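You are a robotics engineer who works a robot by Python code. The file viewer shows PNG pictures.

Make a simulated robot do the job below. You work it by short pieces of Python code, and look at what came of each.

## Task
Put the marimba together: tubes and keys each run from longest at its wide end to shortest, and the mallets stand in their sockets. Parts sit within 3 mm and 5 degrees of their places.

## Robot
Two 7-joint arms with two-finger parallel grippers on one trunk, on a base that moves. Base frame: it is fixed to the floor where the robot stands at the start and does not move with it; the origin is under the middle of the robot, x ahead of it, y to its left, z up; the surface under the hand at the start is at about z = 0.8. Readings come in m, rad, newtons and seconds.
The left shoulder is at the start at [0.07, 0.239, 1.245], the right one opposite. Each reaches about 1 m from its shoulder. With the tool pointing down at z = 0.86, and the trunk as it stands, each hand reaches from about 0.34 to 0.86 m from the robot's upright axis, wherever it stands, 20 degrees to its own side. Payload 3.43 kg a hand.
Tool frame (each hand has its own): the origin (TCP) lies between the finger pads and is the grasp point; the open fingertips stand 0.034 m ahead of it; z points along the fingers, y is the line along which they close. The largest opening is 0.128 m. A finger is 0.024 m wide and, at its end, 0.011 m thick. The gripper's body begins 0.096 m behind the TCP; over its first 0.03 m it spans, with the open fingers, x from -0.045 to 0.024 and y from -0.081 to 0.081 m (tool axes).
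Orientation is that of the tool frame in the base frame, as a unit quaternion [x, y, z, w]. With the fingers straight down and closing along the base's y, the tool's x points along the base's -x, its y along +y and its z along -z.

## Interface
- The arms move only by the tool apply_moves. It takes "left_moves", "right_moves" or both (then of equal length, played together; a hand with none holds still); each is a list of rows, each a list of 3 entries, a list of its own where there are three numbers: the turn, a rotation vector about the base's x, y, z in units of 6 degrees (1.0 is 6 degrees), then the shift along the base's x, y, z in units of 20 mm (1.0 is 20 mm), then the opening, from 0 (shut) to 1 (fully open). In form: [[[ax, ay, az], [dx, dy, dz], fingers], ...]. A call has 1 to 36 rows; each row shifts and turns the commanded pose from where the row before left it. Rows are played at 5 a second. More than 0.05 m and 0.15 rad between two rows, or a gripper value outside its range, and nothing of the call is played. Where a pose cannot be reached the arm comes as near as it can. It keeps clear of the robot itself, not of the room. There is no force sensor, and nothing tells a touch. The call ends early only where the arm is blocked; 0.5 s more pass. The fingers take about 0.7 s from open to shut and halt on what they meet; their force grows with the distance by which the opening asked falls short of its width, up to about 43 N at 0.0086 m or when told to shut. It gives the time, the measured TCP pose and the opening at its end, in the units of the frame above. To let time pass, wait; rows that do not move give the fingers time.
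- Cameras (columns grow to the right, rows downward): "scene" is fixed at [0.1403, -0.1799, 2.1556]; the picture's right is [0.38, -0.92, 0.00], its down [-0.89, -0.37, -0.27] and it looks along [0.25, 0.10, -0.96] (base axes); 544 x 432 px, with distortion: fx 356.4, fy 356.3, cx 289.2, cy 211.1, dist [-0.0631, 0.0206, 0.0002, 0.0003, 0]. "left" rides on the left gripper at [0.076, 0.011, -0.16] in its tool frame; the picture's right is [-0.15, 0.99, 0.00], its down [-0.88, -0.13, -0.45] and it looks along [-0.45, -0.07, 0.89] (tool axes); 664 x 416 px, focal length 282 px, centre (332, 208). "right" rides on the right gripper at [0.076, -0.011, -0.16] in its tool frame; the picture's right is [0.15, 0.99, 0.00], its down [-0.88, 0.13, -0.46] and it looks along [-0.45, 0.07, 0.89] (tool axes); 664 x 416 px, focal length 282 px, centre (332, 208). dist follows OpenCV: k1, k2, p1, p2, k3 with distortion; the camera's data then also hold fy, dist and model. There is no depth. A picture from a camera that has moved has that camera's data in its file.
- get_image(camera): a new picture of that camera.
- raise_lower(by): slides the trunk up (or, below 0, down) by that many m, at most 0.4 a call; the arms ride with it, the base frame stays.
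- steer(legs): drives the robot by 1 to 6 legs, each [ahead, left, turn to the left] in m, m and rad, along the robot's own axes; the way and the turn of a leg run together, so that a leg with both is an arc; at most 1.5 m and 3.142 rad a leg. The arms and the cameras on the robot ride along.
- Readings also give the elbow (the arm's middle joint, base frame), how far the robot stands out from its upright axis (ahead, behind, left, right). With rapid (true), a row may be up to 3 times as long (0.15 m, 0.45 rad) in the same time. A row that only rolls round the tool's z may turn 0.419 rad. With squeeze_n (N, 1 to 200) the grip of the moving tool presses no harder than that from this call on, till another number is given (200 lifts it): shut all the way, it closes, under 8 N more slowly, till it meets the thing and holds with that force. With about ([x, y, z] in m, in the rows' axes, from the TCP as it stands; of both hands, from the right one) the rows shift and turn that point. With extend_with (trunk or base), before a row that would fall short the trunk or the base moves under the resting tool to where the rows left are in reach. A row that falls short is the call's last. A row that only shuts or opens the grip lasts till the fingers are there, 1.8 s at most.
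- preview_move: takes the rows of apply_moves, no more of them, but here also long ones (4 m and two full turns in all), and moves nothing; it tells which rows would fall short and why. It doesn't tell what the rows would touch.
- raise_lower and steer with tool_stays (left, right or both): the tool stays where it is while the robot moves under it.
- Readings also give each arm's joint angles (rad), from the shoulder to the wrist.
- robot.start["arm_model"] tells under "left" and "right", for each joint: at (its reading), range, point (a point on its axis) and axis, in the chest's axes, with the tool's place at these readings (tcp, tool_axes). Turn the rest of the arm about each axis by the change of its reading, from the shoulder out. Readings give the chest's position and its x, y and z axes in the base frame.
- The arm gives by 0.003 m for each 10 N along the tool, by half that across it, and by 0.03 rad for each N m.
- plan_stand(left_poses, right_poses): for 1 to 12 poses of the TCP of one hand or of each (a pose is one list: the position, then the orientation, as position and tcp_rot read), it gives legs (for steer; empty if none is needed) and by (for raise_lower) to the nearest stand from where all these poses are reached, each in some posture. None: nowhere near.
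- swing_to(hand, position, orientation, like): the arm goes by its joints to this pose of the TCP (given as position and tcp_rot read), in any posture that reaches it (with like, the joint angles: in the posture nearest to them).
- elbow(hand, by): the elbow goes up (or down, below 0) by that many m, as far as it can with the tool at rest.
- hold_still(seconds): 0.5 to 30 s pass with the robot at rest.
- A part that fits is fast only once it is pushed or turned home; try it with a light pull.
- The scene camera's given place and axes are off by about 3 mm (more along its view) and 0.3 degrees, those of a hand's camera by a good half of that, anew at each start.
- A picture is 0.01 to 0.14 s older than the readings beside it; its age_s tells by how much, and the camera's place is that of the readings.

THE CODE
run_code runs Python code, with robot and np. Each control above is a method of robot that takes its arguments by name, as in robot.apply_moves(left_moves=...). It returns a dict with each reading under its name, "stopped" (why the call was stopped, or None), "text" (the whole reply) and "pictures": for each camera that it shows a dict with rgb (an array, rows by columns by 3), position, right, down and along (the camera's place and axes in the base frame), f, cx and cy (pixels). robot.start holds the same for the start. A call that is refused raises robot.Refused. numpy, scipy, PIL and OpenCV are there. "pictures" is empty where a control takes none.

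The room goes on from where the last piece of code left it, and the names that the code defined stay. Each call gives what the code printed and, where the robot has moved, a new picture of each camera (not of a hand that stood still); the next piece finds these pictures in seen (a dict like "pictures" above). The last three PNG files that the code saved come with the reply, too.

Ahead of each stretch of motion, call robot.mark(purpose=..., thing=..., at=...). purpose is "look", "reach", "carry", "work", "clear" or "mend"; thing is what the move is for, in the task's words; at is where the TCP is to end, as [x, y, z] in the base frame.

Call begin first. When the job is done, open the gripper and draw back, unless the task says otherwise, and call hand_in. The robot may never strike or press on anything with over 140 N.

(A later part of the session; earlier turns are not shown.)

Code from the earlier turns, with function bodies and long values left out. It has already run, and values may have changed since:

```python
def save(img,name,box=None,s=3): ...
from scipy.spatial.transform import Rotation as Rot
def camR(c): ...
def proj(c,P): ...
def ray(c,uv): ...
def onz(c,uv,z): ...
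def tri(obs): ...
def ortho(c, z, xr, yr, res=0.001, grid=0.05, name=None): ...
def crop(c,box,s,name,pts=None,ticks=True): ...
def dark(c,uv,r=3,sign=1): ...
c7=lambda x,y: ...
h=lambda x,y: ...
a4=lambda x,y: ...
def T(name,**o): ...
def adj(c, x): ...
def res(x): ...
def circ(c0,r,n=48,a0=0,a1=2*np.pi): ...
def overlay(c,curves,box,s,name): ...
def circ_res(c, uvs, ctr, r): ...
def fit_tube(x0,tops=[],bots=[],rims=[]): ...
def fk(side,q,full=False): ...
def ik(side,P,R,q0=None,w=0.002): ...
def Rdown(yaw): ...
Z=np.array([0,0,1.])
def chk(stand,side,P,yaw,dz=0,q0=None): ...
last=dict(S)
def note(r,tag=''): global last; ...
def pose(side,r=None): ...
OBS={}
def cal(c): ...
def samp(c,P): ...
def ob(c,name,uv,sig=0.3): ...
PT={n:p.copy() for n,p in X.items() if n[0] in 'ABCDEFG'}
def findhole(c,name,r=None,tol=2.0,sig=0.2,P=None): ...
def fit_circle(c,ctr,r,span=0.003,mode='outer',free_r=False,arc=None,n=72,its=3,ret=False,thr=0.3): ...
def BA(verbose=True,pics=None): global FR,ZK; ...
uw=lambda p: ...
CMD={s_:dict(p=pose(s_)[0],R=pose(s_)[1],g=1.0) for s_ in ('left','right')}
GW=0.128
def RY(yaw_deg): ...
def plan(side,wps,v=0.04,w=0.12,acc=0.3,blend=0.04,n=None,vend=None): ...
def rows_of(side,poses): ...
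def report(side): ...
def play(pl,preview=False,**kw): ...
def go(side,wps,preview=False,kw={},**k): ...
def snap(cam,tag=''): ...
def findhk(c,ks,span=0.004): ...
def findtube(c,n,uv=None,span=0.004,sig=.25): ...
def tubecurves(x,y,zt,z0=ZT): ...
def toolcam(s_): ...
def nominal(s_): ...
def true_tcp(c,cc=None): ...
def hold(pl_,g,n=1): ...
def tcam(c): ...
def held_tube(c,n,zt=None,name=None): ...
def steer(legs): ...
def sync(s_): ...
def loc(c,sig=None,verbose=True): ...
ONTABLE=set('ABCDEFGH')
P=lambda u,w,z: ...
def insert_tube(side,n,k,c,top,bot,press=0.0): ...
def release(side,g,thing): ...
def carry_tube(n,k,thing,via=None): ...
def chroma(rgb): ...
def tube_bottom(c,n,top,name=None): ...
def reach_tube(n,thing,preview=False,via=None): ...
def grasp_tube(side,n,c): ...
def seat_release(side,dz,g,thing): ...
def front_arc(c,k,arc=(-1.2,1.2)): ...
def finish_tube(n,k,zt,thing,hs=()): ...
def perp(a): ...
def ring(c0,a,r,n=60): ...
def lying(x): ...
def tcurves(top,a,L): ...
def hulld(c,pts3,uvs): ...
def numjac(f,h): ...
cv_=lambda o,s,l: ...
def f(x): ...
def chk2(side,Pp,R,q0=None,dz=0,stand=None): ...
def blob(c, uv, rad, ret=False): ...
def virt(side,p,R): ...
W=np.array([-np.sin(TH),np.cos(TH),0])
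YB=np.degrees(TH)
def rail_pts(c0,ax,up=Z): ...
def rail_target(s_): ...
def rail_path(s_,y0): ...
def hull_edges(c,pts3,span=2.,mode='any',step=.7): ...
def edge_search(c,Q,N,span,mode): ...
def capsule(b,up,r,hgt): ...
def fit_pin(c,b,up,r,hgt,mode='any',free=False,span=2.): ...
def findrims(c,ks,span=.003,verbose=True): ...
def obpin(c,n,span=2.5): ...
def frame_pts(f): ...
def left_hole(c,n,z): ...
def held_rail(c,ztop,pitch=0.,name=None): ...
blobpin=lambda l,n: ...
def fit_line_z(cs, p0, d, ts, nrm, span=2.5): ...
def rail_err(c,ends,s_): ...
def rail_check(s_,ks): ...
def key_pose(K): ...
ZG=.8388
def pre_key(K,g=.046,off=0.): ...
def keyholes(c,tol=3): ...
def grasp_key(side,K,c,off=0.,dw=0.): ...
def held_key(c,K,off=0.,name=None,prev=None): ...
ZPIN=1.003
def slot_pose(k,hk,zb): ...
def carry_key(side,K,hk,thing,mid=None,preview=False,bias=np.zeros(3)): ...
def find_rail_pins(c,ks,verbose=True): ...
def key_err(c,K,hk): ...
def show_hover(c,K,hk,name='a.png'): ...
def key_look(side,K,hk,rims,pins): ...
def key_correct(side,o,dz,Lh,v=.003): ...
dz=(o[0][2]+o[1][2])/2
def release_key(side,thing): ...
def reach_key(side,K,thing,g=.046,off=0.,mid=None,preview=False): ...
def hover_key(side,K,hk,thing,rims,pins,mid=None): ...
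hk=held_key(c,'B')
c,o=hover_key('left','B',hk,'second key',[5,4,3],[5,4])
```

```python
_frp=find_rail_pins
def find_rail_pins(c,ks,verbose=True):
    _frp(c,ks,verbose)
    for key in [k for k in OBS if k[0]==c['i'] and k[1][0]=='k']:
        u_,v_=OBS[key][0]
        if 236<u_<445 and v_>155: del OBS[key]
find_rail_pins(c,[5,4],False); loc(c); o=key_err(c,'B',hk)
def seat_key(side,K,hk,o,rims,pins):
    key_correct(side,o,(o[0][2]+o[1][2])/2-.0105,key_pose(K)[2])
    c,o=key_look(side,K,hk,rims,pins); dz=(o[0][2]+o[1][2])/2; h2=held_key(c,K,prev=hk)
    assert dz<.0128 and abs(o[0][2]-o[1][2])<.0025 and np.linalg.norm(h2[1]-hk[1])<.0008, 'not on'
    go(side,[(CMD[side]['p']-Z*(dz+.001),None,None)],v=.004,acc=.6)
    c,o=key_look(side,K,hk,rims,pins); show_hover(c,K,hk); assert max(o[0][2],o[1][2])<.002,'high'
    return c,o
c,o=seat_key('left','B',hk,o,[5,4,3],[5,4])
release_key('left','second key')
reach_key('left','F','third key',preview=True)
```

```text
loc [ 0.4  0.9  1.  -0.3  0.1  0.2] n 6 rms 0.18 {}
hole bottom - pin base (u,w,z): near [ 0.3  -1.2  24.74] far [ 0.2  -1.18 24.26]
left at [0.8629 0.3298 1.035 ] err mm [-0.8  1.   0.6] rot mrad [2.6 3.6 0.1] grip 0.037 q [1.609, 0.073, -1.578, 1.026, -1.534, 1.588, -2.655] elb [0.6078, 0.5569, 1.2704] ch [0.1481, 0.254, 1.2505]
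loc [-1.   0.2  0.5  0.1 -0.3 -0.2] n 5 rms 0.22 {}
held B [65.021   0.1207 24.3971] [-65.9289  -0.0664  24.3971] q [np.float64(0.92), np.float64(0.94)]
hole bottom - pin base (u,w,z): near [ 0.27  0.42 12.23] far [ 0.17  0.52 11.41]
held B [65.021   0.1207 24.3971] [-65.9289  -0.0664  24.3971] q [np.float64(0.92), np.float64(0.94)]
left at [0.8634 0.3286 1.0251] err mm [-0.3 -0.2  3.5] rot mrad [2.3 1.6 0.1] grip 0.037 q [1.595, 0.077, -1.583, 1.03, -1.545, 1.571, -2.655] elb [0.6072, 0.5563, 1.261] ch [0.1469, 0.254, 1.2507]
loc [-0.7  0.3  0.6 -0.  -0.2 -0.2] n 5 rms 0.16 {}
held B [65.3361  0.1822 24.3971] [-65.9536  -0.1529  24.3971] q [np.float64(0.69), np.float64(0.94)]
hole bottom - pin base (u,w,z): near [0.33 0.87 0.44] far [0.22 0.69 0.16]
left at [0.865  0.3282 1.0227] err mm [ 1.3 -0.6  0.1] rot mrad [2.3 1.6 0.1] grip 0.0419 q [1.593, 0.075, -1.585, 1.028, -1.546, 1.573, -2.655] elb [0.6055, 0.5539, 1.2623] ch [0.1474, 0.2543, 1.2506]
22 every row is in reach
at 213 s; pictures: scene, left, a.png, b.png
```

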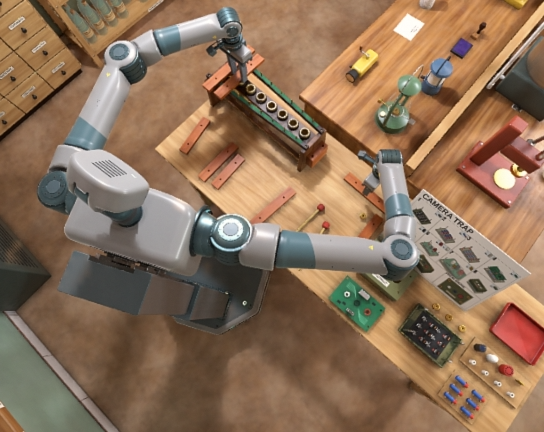

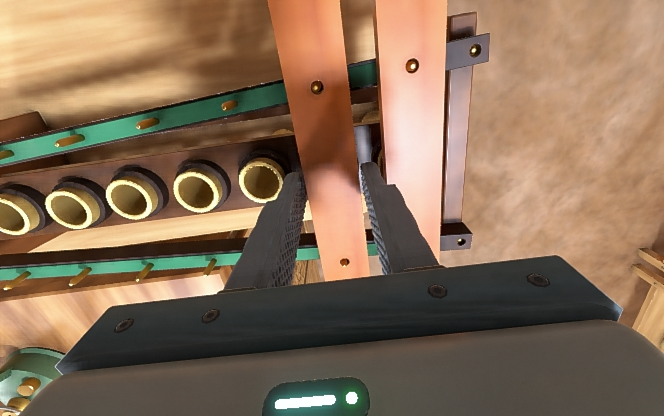

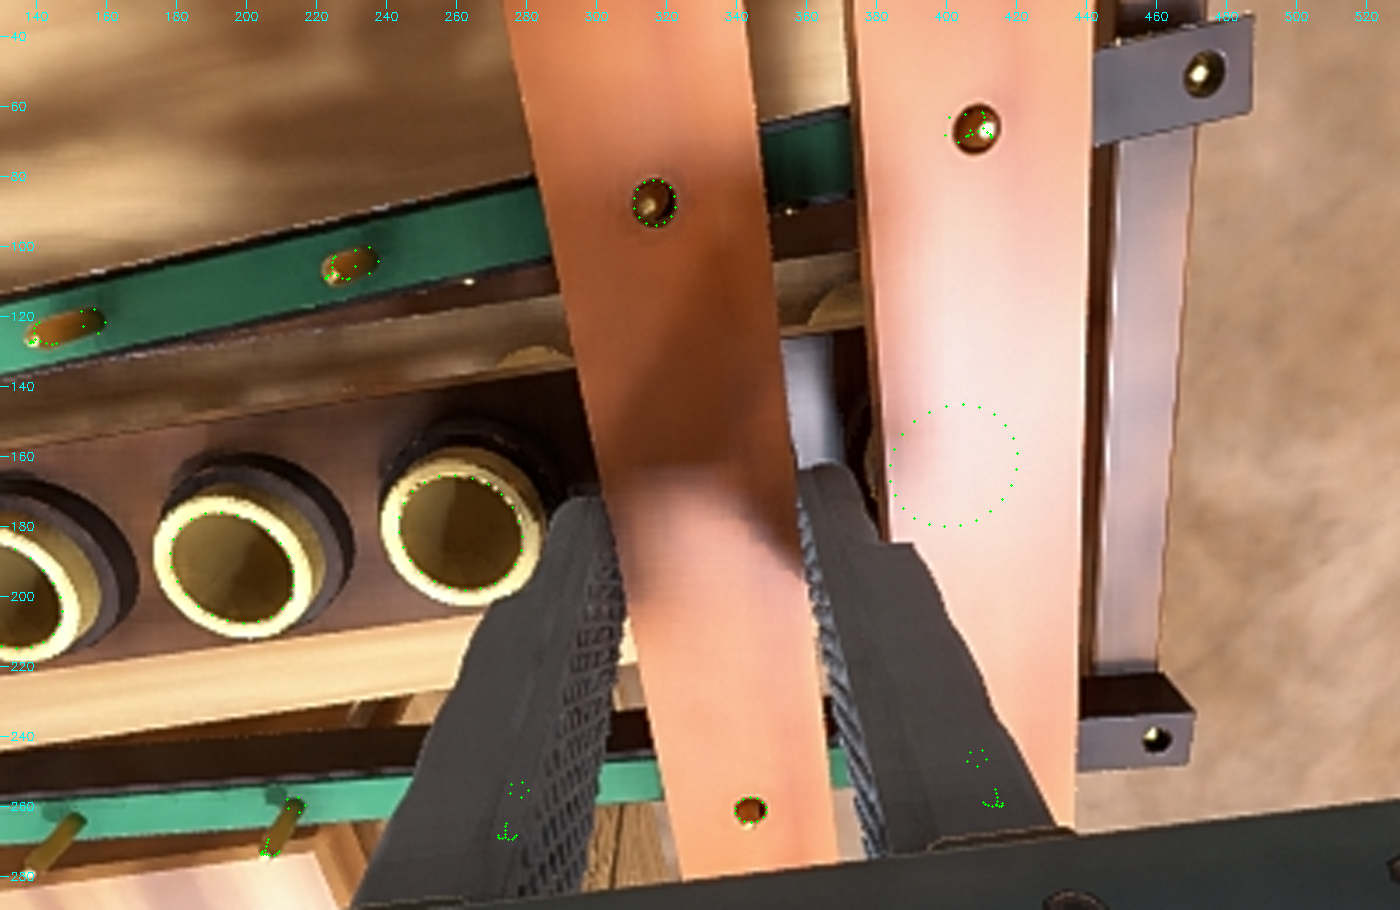

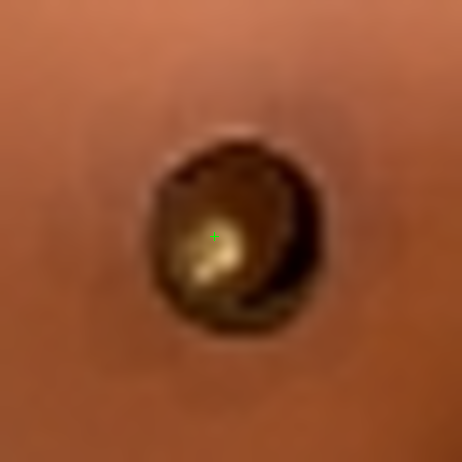

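```python
p_,R_,g_=pre_key('F'); c_=CMD['left']['p']
go('left',[(c_+Z*.06,None,None),(P(.49,.31,1.06),R_,g_),(p_+Z*.05,None,None),(p_-Z*.05,None,None),(p_+Z*.02,None,None),(P(.48,.35,1.06),None,None)],v=.045,blend=.0,preview=True)
```

```text
26 every row is in reach
at 213 s; pictures: scene
```

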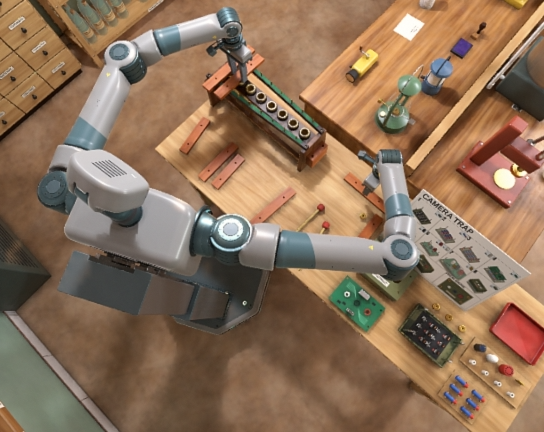

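```python
c=reach_key('left','F','third key',g=.048)
```

```text
left at [0.4744 0.0325 0.889 ] err mm [-0.9  0.   1. ] rot mrad [0.  0.  2.1] grip 0.0473 q [1.405, -0.407, -1.787, 1.682, -1.744, 1.44, -1.578] elb [0.5795, 0.3535, 1.1785] ch [0.1465, 0.2532, 1.2454]
[('D0', np.float64(3.58)), ('D1', np.float64(3.71)), ('F0', np.float64(3.57)), ('F1', np.float64(3.71)), 'H1']
loc [ 0.5 -0.7 -0.1 -0.9 -0.6  0.2] n 5 rms 0.16 {}
at 218 s; pictures: scene, left
```

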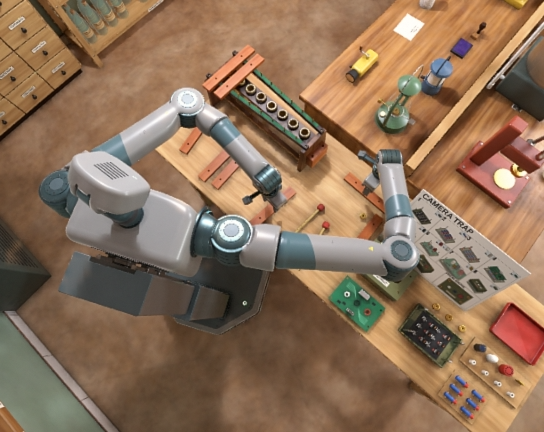

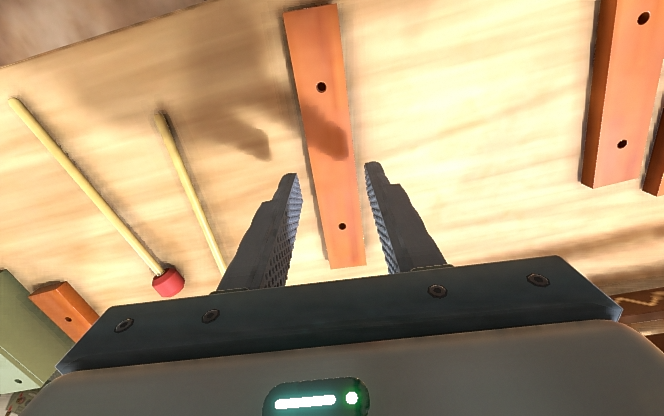

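```python
L15=c
c=grasp_key('left','F',c); hk=held_key(c,'F'); assert .035<last['left_grip_width']<.039
c,o=hover_key('left','F',hk,'third key',[4,3,2],[4,3])
```

```text
tip-cmd [-0.3419 -0.5339  0.6802] rot [0.6016 2.0633 1.8344]
left at [0.4742 0.0322 0.8393] err mm [-1.5 -0.8  0.9] rot mrad [ 1.5 -2.4  2.1] grip 0.037 q [1.33, -0.408, -1.866, 1.634, -1.812, 1.391, -1.597] elb [0.5713, 0.3509, 1.1461] ch [0.1458, 0.2527, 1.2447]
held F [62.5146  0.3552 24.1128] [-62.1025  -0.2665  24.1128] q [np.float64(0.69), np.float64(0.92)]
rows 23 clear over pins 0.0085
left at [0.8454 0.2739 1.0492] err mm [ 0.4 -0.8  1.1] rot mrad [ 1.   5.9 -1.1] grip 0.037 q [1.62, -0.005, -1.522, 1.031, -1.552, 1.639, -2.566] elb [0.6103, 0.5237, 1.2625] ch [0.1477, 0.2548, 1.2417]
101 [(4, [1.3, 0.7], np.float64(14.2), np.float64(0.96)), (3, [1.3, 0.7], np.float64(14.0), np.float64(1.0)), (2, [1.7, -0.4], np.float64(14.1), np.float64(0.99))]
[('kn4', [-0.3, 0.2], np.float64(0.92)), ('kf4', [0.5, 0.6], np.float64(0.82)), ('kn3', [-0.3, 0.0], np.float64(0.98)), ('kf3', [0.0, 0.3], np.float64(0.98))]
loc [-1.4 -0.8  0.7  0.4 -0.2  0.7] n 6 rms 0.25 {}
held F [62.6893 -0.0161 24.1128] [-62.0954  -0.2691  24.1128] q [np.float64(0.78), np.float64(0.97)]
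hole bottom - pin base (u,w,z): near [ 0.85 -0.76 25.35] far [ 0.73 -0.7  24.22]
at 225 s; pictures: scene, left, a.png, b.png
```

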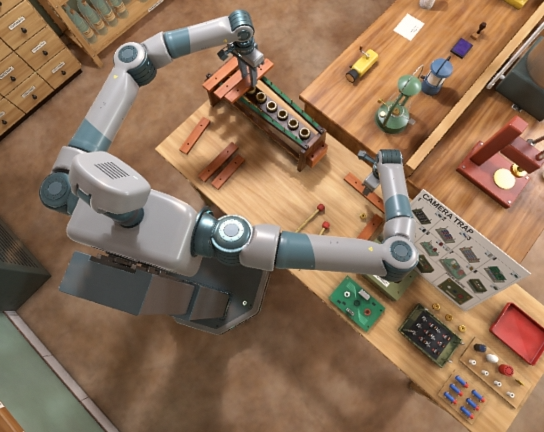

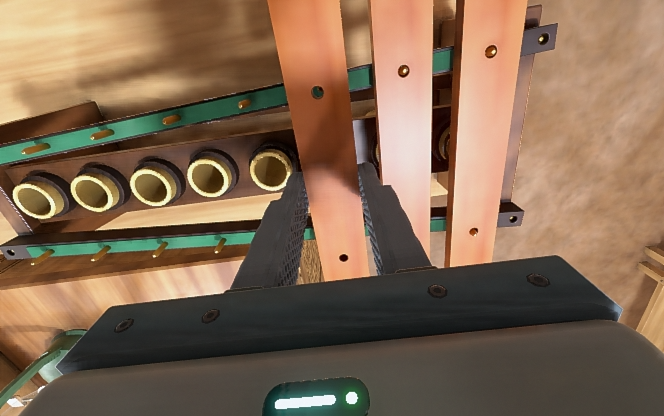

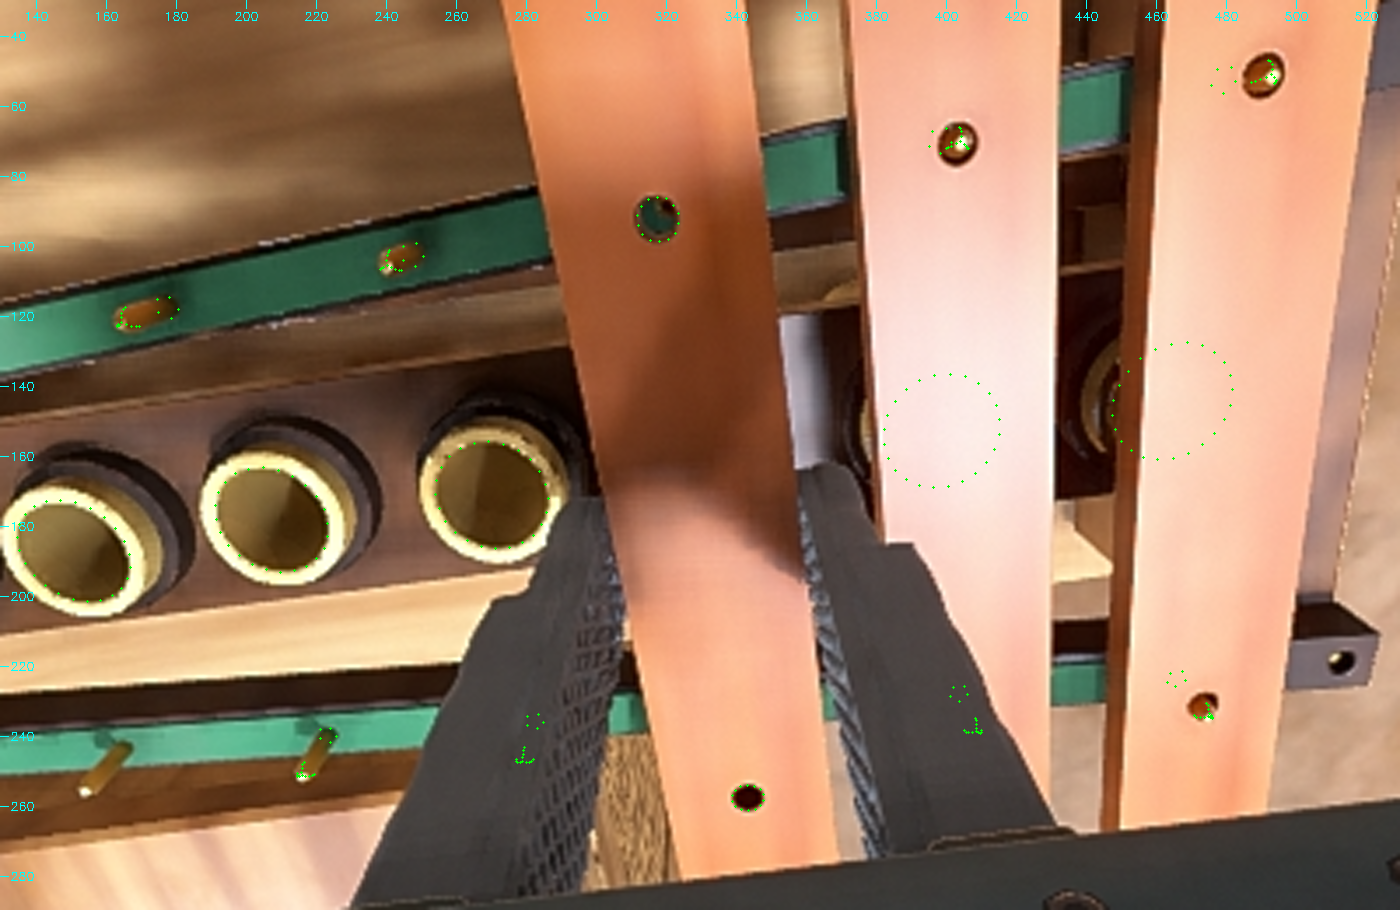

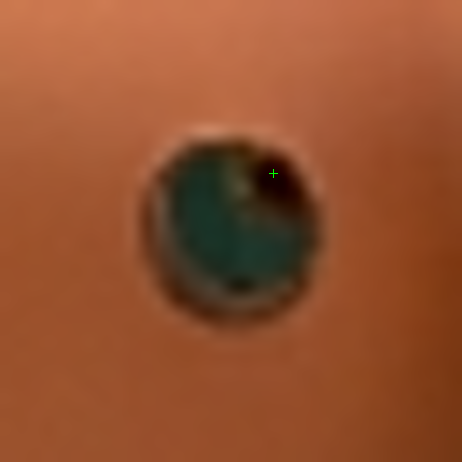

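```python
c,o=seat_key('left','F',hk,o,[4,3,2],[4,3])
import inspect
```

```text
left at [0.8451 0.2752 1.0343] err mm [ 0.6 -0.5  0.5] rot mrad [ 1.   5.9 -1.1] grip 0.037 q [1.6, -0.002, -1.531, 1.038, -1.562, 1.623, -2.562] elb [0.6091, 0.5245, 1.2578] ch [0.1478, 0.2549, 1.2417]
loc [-0.2 -1.   0.9  0.4  0.2  0.7] n 6 rms 0.26 {}
held F [62.603   0.1662 24.1128] [-62.1528  -0.2866  24.1128] q [np.float64(0.83), np.float64(0.89)]
hole bottom - pin base (u,w,z): near [ 0.3  -0.4  11.53] far [ 0.17 -0.36 10.45]
held F [62.603   0.1662 24.1128] [-62.1528  -0.2866  24.1128] q [np.float64(0.83), np.float64(0.89)]
left at [0.8435 0.2751 1.0233] err mm [-1.  -0.6  1.5] rot mrad [-1.3  4.3 -1.1] grip 0.037 q [1.587, 0.002, -1.538, 1.047, -1.571, 1.607, -2.559] elb [0.6082, 0.5252, 1.2507] ch [0.1478, 0.2548, 1.2417]
loc [-1.2 -0.6  1.4  0.4  0.2  0.5] n 5 rms 0.34 {'q2': [0.3, -0.8]}
held F [62.6885 -0.2353 24.1128] [-62.1097  -0.2176  24.1128] q [np.float64(0.64), np.float64(0.81)]
hole bottom - pin base (u,w,z): near [-0.21 -0.69  0.22] far [-0.33 -0.65 -0.55]
at 228 s; pictures: scene, left, a.png, b.png
```

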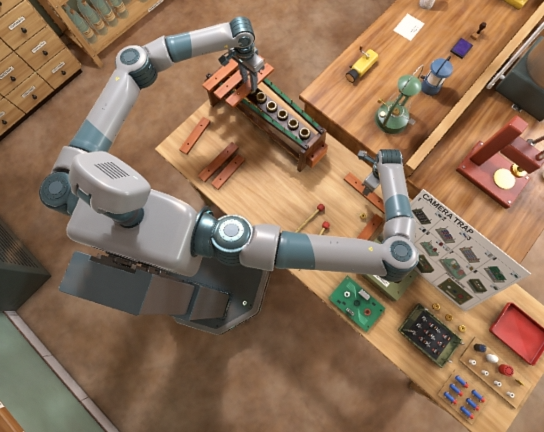

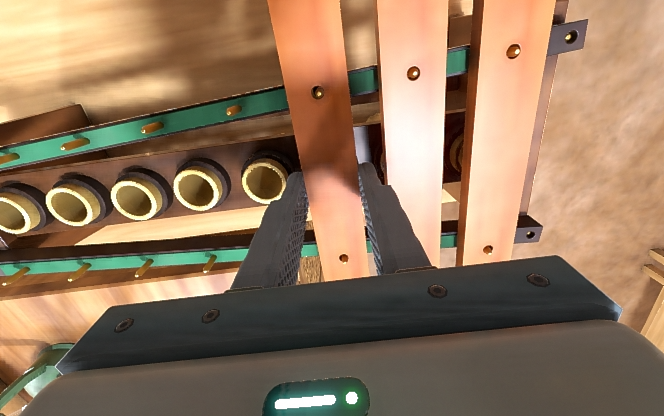

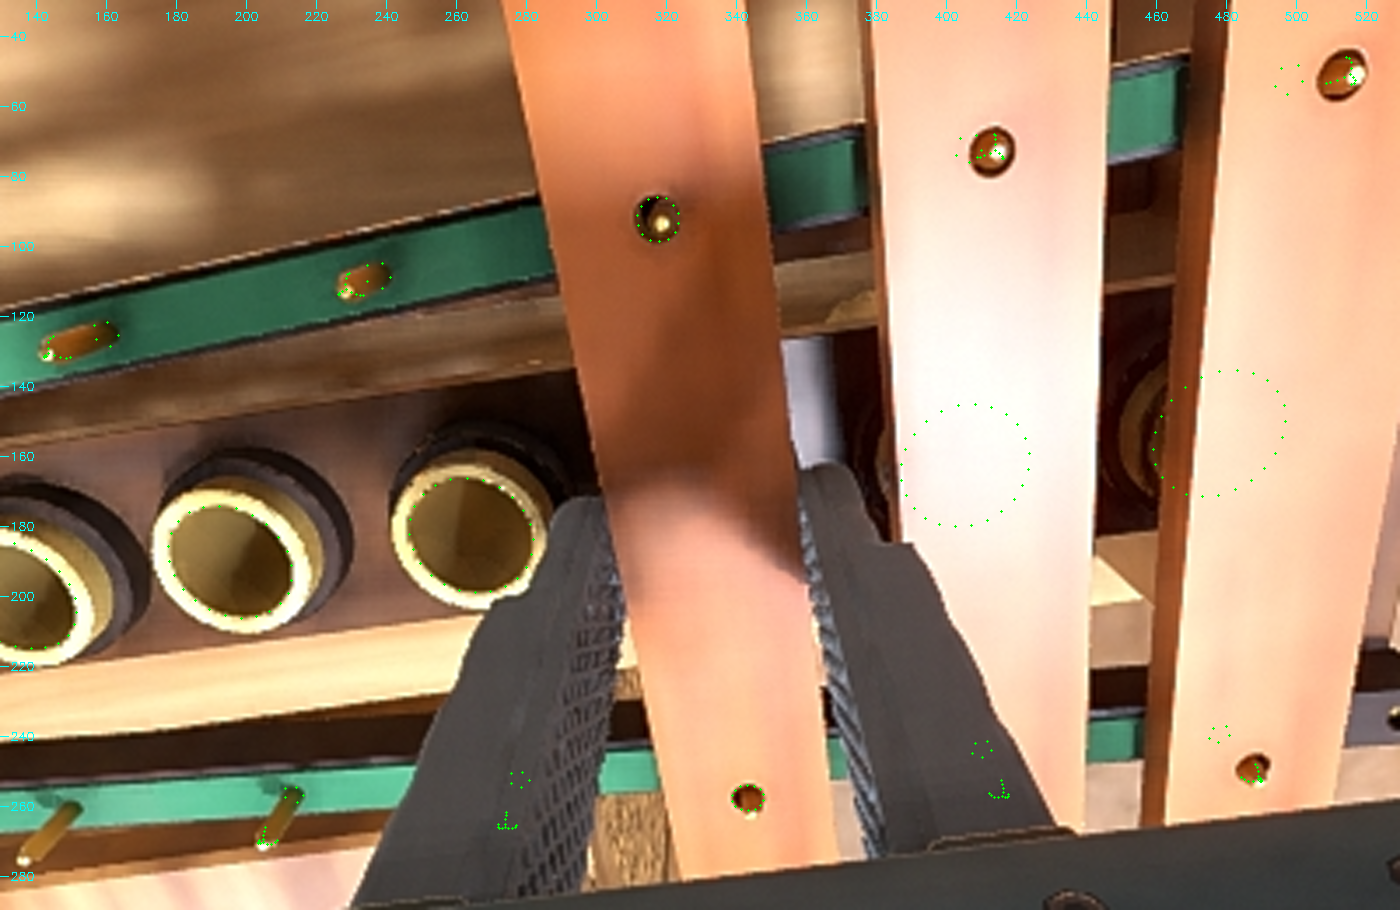

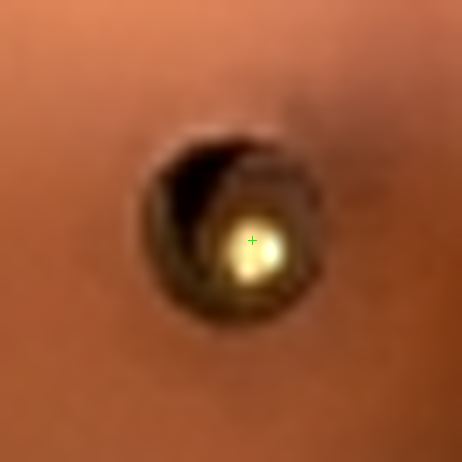

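```python
release_key('left','third key')
print(ONTABLE, CMD)
```

```text
left at [0.8437 0.2748 1.0231] err mm [-0.8 -0.9  0.3] rot mrad [ 1.3  7.9 -1.1] grip 0.0428 q [1.587, 0.0, -1.538, 1.044, -1.571, 1.607, -2.56] elb [0.6079, 0.5253, 1.2491] ch [0.1477, 0.2548, 1.2417]
{'H', 'D', 'A', 'G', 'C'} {'left': {'p': array([0.8445, 0.2757, 1.0228]), 'R': array([[-0.944 ,  0.3301,  0.    ],
       [ 0.3301,  0.944 ,  0.    ],
       [ 0.    ,  0.    , -1.    ]]), 'g': 0.33203125}, 'right': {'p': array([ 0.6801, -0.2926,  0.888 ]), 'R': array([[ 0.3483,  0.9374,  0.    ],
       [ 0.9374, -0.3483,  0.    ],
       [ 0.    ,  0.    , -1.    ]]), 'g': 0.359375}}
at 229 s; pictures: scene, left
```

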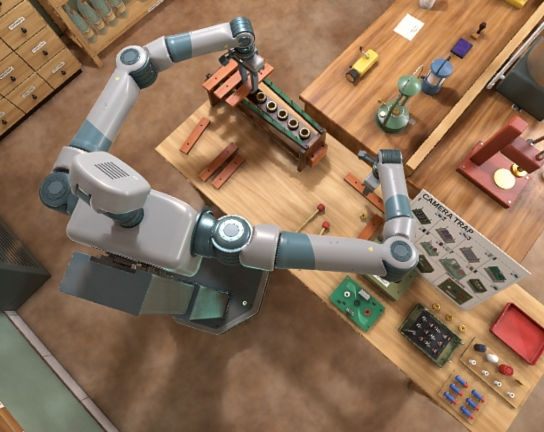

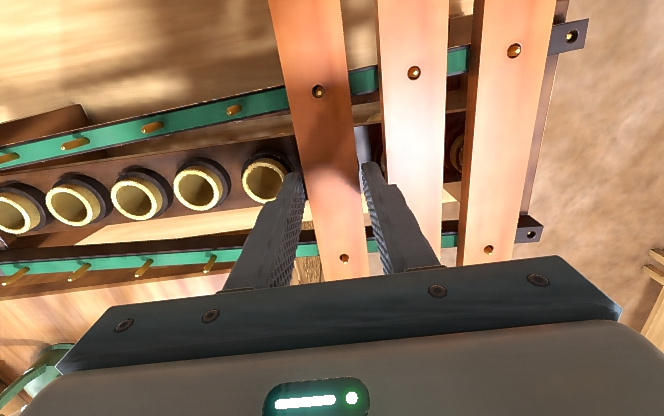

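```python
for K in 'DAHCG': print(K,uw(key_pose(K)[0]),key_pose(K)[1:])
```

```text
D [0.4277 0.4282 0.8145] (np.float64(-16.188752126941072), np.float64(0.0915389250745554))
A [0.449  0.6485 0.8145] (np.float64(-7.200231152032999), np.float64(0.09804104045928043))
H [ 0.601  -0.1477  0.8145] (np.float64(-16.613016347122148), np.float64(0.10509802844912694))
C [0.4316 0.4889 0.8144] (np.float64(-18.261375263652674), np.float64(0.11130121442718674))
G [ 0.739  -0.044   0.8145] (np.float64(-110.40760455956722), np.float64(0.11791543450394583))
at 229 s; pictures: none, as the robot has not moved
```

```python
reach_key('left','C','fifth key',preview=True)
cR=snap('right','over G2'); print(keyholes(cR)); loc(cR)
for k in range(8): print(k,np.round(uw(PT['kn%d'%k]),4),np.round(uw(PT['kf%d'%k]),4))
crop(cR,(0,0,664,416),2,'a.png')
```

```text
17 every row is in reach
[('G0', np.float64(3.65)), ('G1', np.float64(3.6)), ('H1', np.float64(3.62))]
loc [-0.3  0.8 -0.3 -0.4 -0.5 -0.7] n 3 rms 0.14 {}
0 [0.6552 0.265  0.9935] [0.7471 0.2656 0.9935]
1 [0.652  0.321  0.9935] [0.7504 0.3217 0.9935]
2 [0.6487 0.377  0.9935] [0.7538 0.3777 0.9935]
3 [0.6455 0.433  0.9935] [0.7571 0.4337 0.9935]
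4 [0.6422 0.4891 0.9935] [0.7604 0.4897 0.9935]
5 [0.639  0.5451 0.9935] [0.7637 0.5457 0.9935]
6 [0.6357 0.6011 0.9935] [0.767  0.6017 0.9935]
7 [0.6325 0.6571 0.9935] [0.7703 0.6577 0.9935]
at 229 s; pictures: scene, a.png
```

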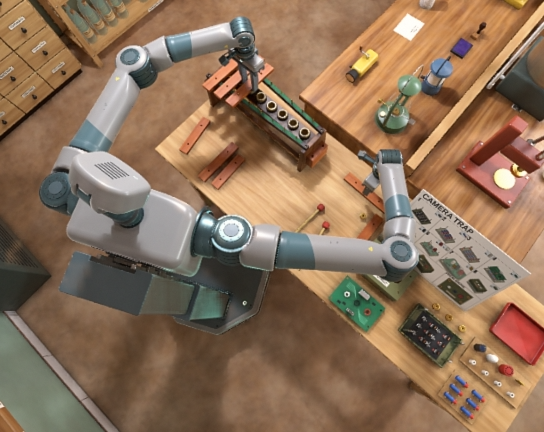

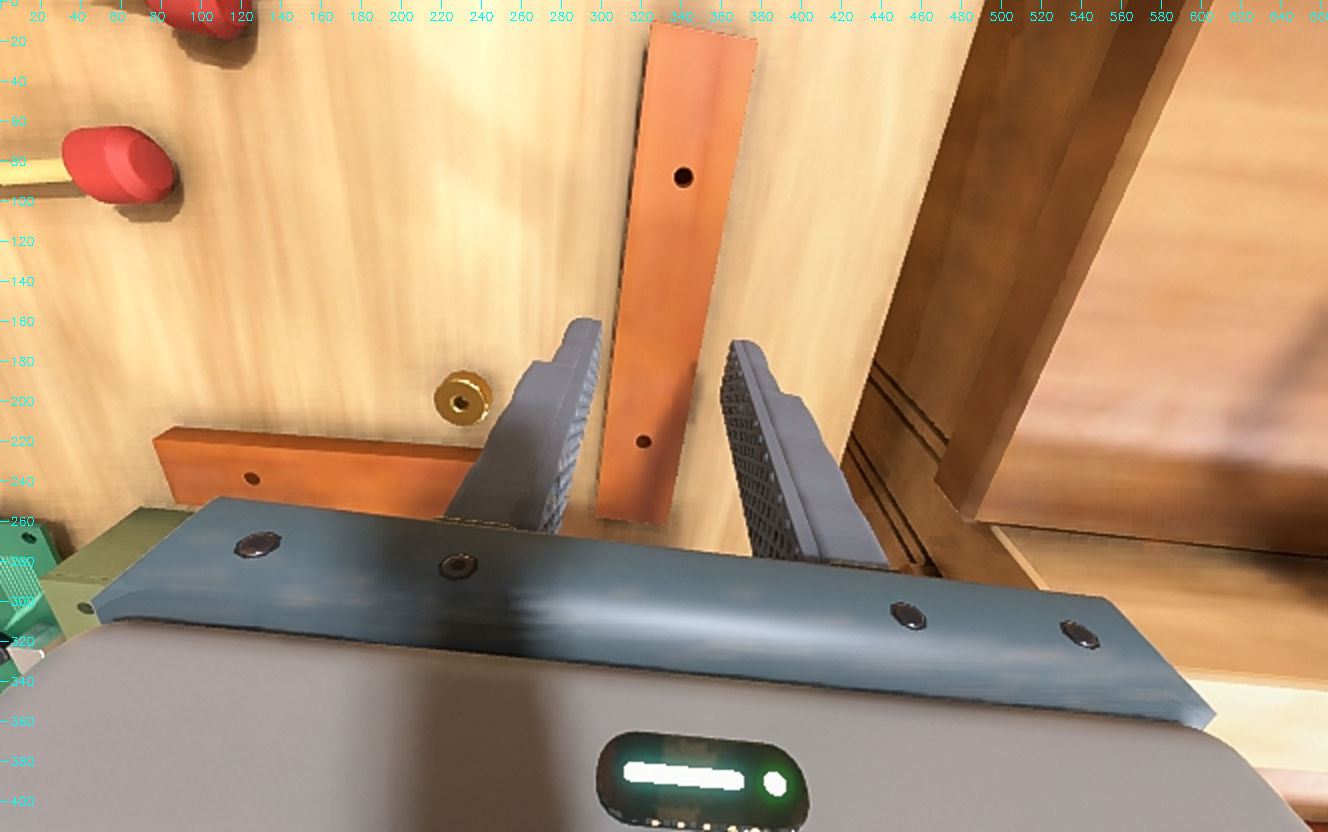

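```python
cL=reach_key('left','C','fifth key')
```

```text
left at [0.5728 0.314  0.8886] err mm [0.8 0.7 0.6] rot mrad [0.6 4.  1.3] grip 0.046 q [1.372, 0.307, -1.698, 2.094, -1.829, 1.503, -1.778] elb [0.5748, 0.6525, 1.1577] ch [0.1467, 0.2541, 1.2422]
[('A0', np.float64(3.55)), ('A1', np.float64(3.72)), ('C0', np.float64(3.68)), ('C1', np.float64(3.07)), ('D1', np.float64(3.74))]
loc [-0.6  1.3  1.2 -0.5  0.3  0.2] n 5 rms 0.32 {'C1': [-0.3, 0.8]}
at 233 s; pictures: scene, left
```

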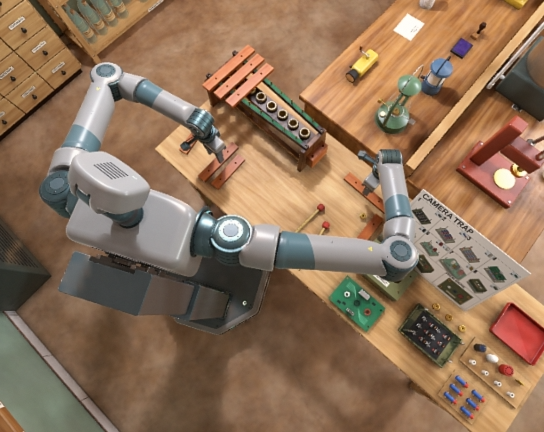

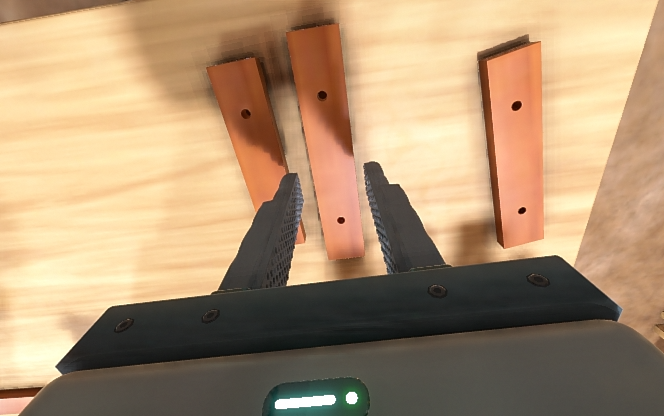

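```python
m,_,_=key_pose('G'); robot.mark(purpose='reach',thing='fourth key',at=[m[0],m[1],ZG])
c=grasp_key('right','G',cR); print(c['grip'])
hk=held_key(c,'G',0.,'a.png')
hov,Rh=slot_pose(4,hk,ZPIN+.007)
midG=[(P(.735,.03,1.02),RY(YB-65),None),(P(.71,.22,1.075),RY(YB-15),None),(P(.703,.40,1.075),Rh,None)]
carry_key('right','G',hk,'fourth key',midG,preview=True)
```

```text
tip-cmd [1.0584 0.0466 1.8244] rot [ 3.7552 -0.2465 -0.4251]
right at [ 0.6783 -0.2912  0.8394] err mm [-0.8  1.1  1.7] rot mrad [ 2.3 -3.3  0.8] grip 0.037 q [1.204, 1.44, -1.613, 1.688, -1.674, 1.171, -0.82] elb [0.3739, -0.3798, 1.2105] ch [0.1467, 0.2541, 1.2421]
0.037
held G [59.0151  0.3026 23.8223] [-58.9002   0.1055  23.8223] q [np.float64(0.97), np.float64(0.94)]
rows 27 clear over pins 0.0008
Traceback (most recent call last):
  File "code102", line 6, in <module>
    carry_key('right','G',hk,'fourth key',midG,preview=True)
    ~~~~~~~~~^^^^^^^^^^^^^^^^^^^^^^^^^^^^^^^^^^^^^^^^^^^^^^^
  File "code89", line 20, in carry_key
    print('rows',len(pl_),'clear over pins',round(worst,4)); assert worst>.004
                                                                    ^^^^^^^^^^
AssertionError
at 235 s; pictures: scene, right, a.png
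```

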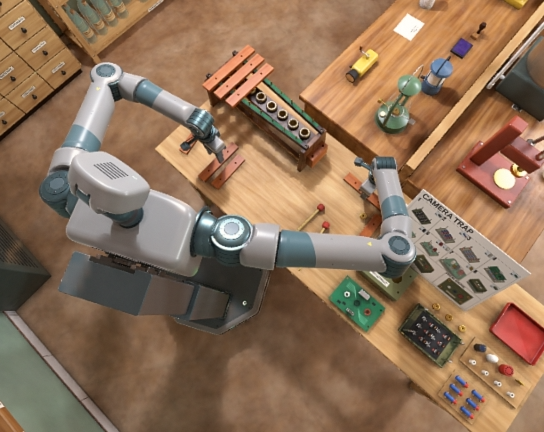

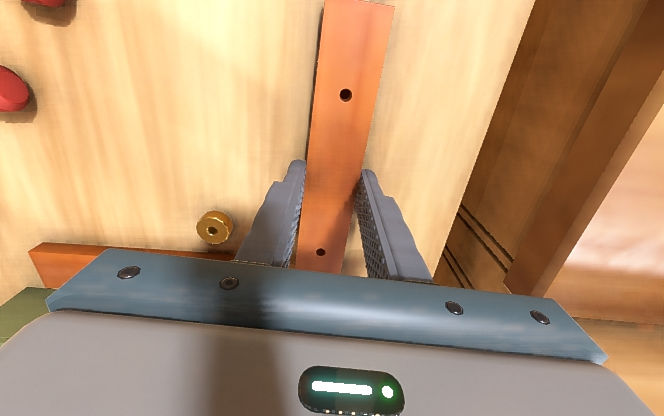

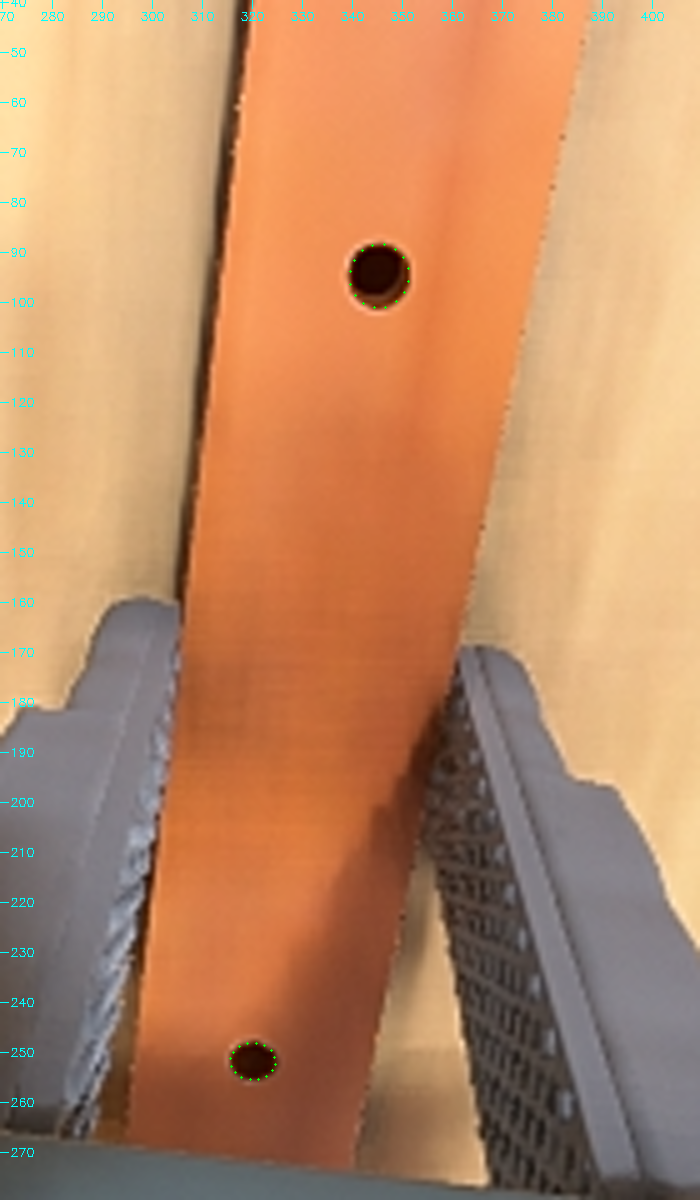

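```python
midG=[(P(.73,.01,1.055),RY(YB-70),None),(P(.71,.22,1.085),RY(YB-18),None),(P(.703,.40,1.075),Rh,None)]
carry_key('right','G',hk,'fourth key',midG,preview=True)
print(chk2('right',hov,Rh,last['right_joint angles']))
```

```text
rows 28 clear over pins 0.0086
28 every row is in reach
(array([ 1.62,  0.43, -1.56,  1.45, -1.53,  1.61, -1.66]), np.float64(0.0), 'elb', array([ 0.657, -0.071,  1.268]), 'wr', array([0.826, 0.222, 1.284]))
at 235 s; pictures: scene
```

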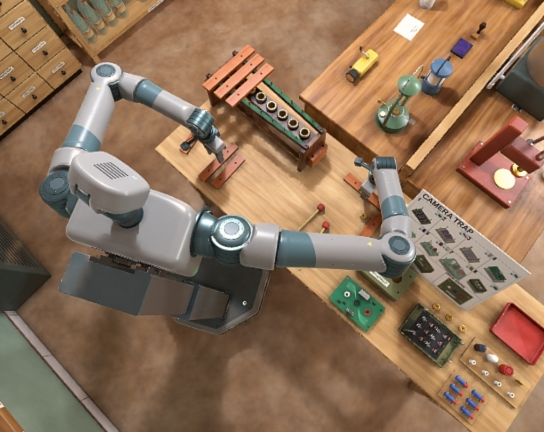

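```python
c,o=hover_key('right','G',hk,'fourth key',[3,2,1],[3,2],midG)
```

```text
rows 28 clear over pins 0.0086
right at [0.8246 0.2221 1.0476] err mm [-1.2  0.1 -0.2] rot mrad [ 3.6 -2.6 -0.1] grip 0.037 q [1.559, 0.442, -1.431, 1.489, -1.597, 1.696, -1.632] elb [0.659, -0.0753, 1.2437] ch [0.147, 0.2575, 1.2442]
107 [(3, [-0.2, 0.2], np.float64(14.1), np.float64(0.9)), (2, [0.2, -0.3], np.float64(14.1), np.float64(0.99)), (1, [-0.1, 0.2], np.float64(14.0), np.float64(0.99))]
[('kn3', [-0.6, -0.1], np.float64(0.87)), ('kf3', [-0.6, -1.8], np.float64(0.85)), ('kn2', [-0.6, -0.1], np.float64(0.91)), ('kf2', [-0.1, 0.1], np.float64(1.0))]
loc [-0.1  0.2  0.3  0.1 -0.3  0.4] n 6 rms 0.33 {}
held G [58.8476  0.1482 23.8223] [-58.9223   0.1352  23.8223] q [np.float64(0.67), np.float64(1.0)]
hole bottom - pin base (u,w,z): near [ 0.21 -1.19 26.23] far [-0.05 -1.31 26.07]
at 241 s; pictures: scene, right, a.png, b.png
```

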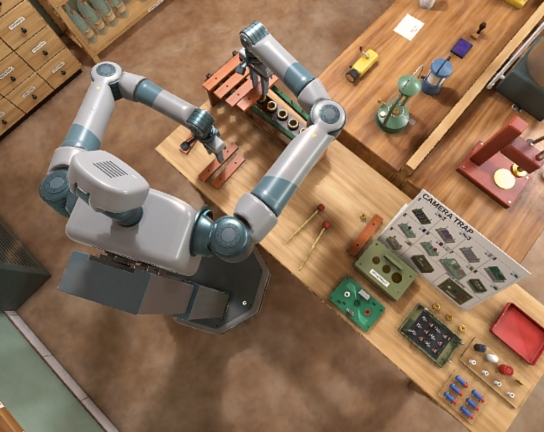

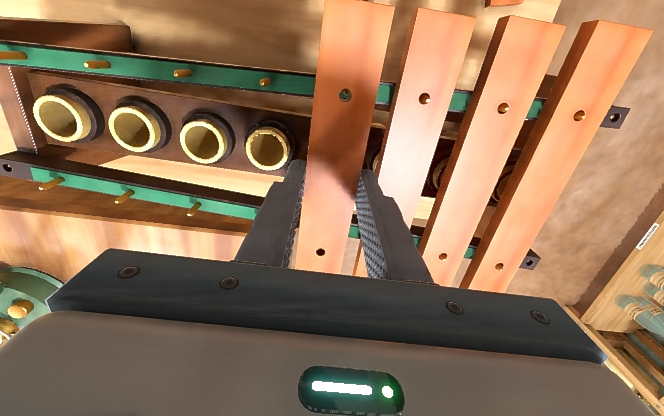

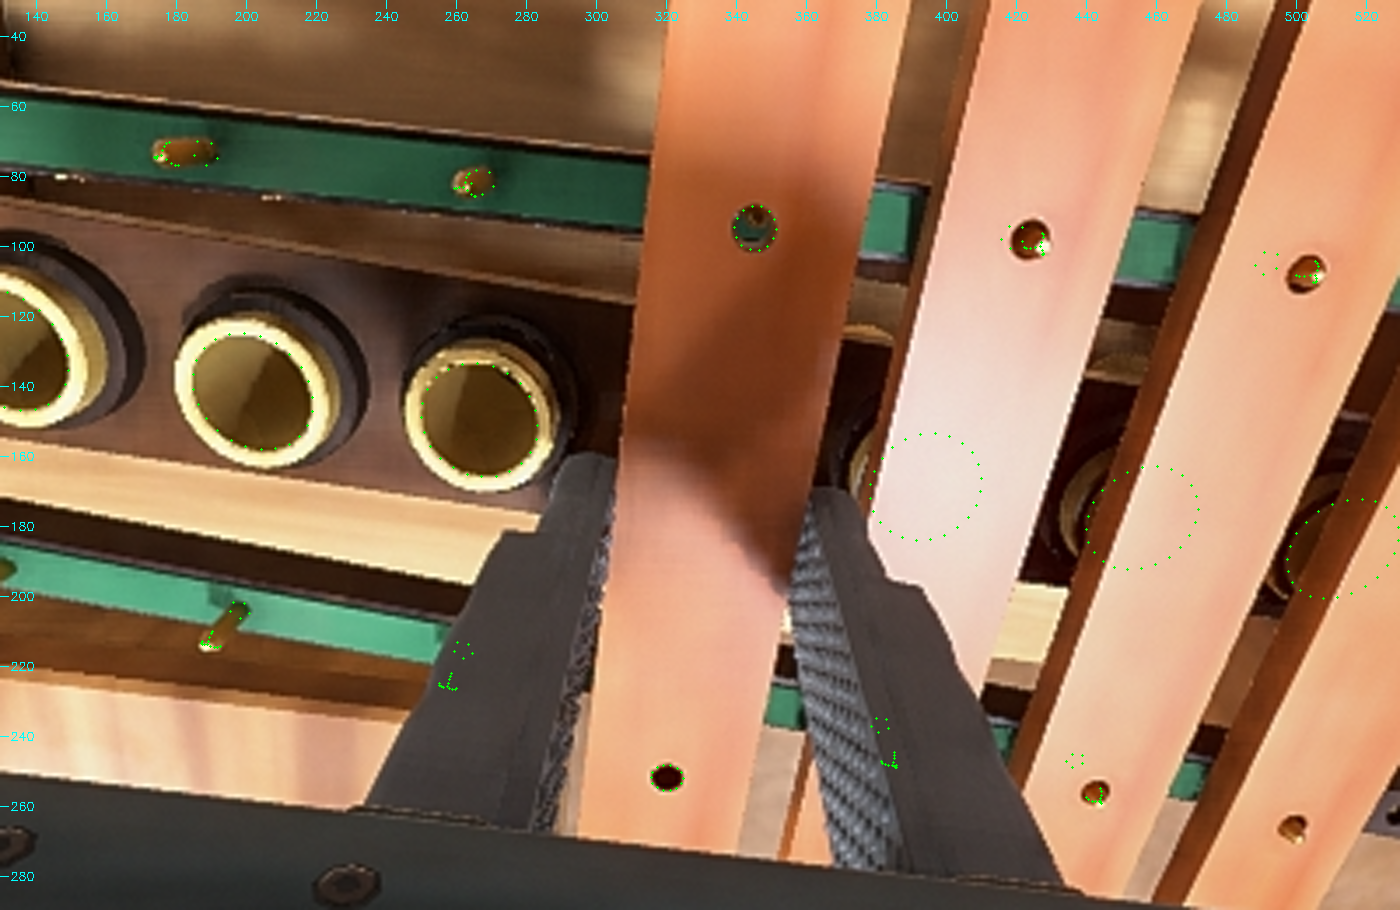

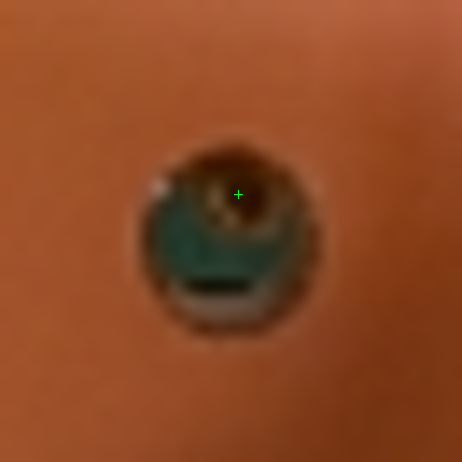

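```python
c,o=seat_key('right','G',hk,o,[3,2,1],[3,2])
```

```text
right at [0.8263 0.2238 1.0324] err mm [0.2 0.6 0.2] rot mrad [ 3.6 -2.6 -0.1] grip 0.037 q [1.538, 0.44, -1.44, 1.489, -1.614, 1.677, -1.632] elb [0.6611, -0.0745, 1.2359] ch [0.147, 0.2577, 1.2442]
loc [ 0.4  0.1  0.3  0.1 -0.2  0.6] n 6 rms 0.34 {}
held G [58.7767  0.0937 23.8223] [-58.8036   0.1227  23.8223] q [np.float64(0.69), np.float64(0.97)]
hole bottom - pin base (u,w,z): near [-0.14  0.76  9.69] far [-0.41  0.56  9.55]
held G [58.7767  0.0937 23.8223] [-58.8036   0.1227  23.8223] q [np.float64(0.69), np.float64(0.97)]
right at [0.8254 0.2226 1.0224] err mm [-0.7 -0.6  0.8] rot mrad [ 6.2  1.  -2.1] grip 0.037 q [1.525, 0.44, -1.445, 1.487, -1.623, 1.667, -1.635] elb [0.6582, -0.0763, 1.2303] ch [0.1468, 0.2576, 1.2443]
loc [ 0.1  0.2  0.4  0.1 -0.3  0.6] n 6 rms 0.37 {'q2': [0.3, -0.7], 'kn3': [-0.3, 0.7]}
held G [58.8689  0.352  23.8223] [-58.9872   0.1186  23.8223] q [np.float64(0.56), np.float64(0.86)]
hole bottom - pin base (u,w,z): near [-0.04  0.67  0.39] far [-0.3   0.55  0.11]
at 244 s; pictures: scene, right, a.png, b.png
```

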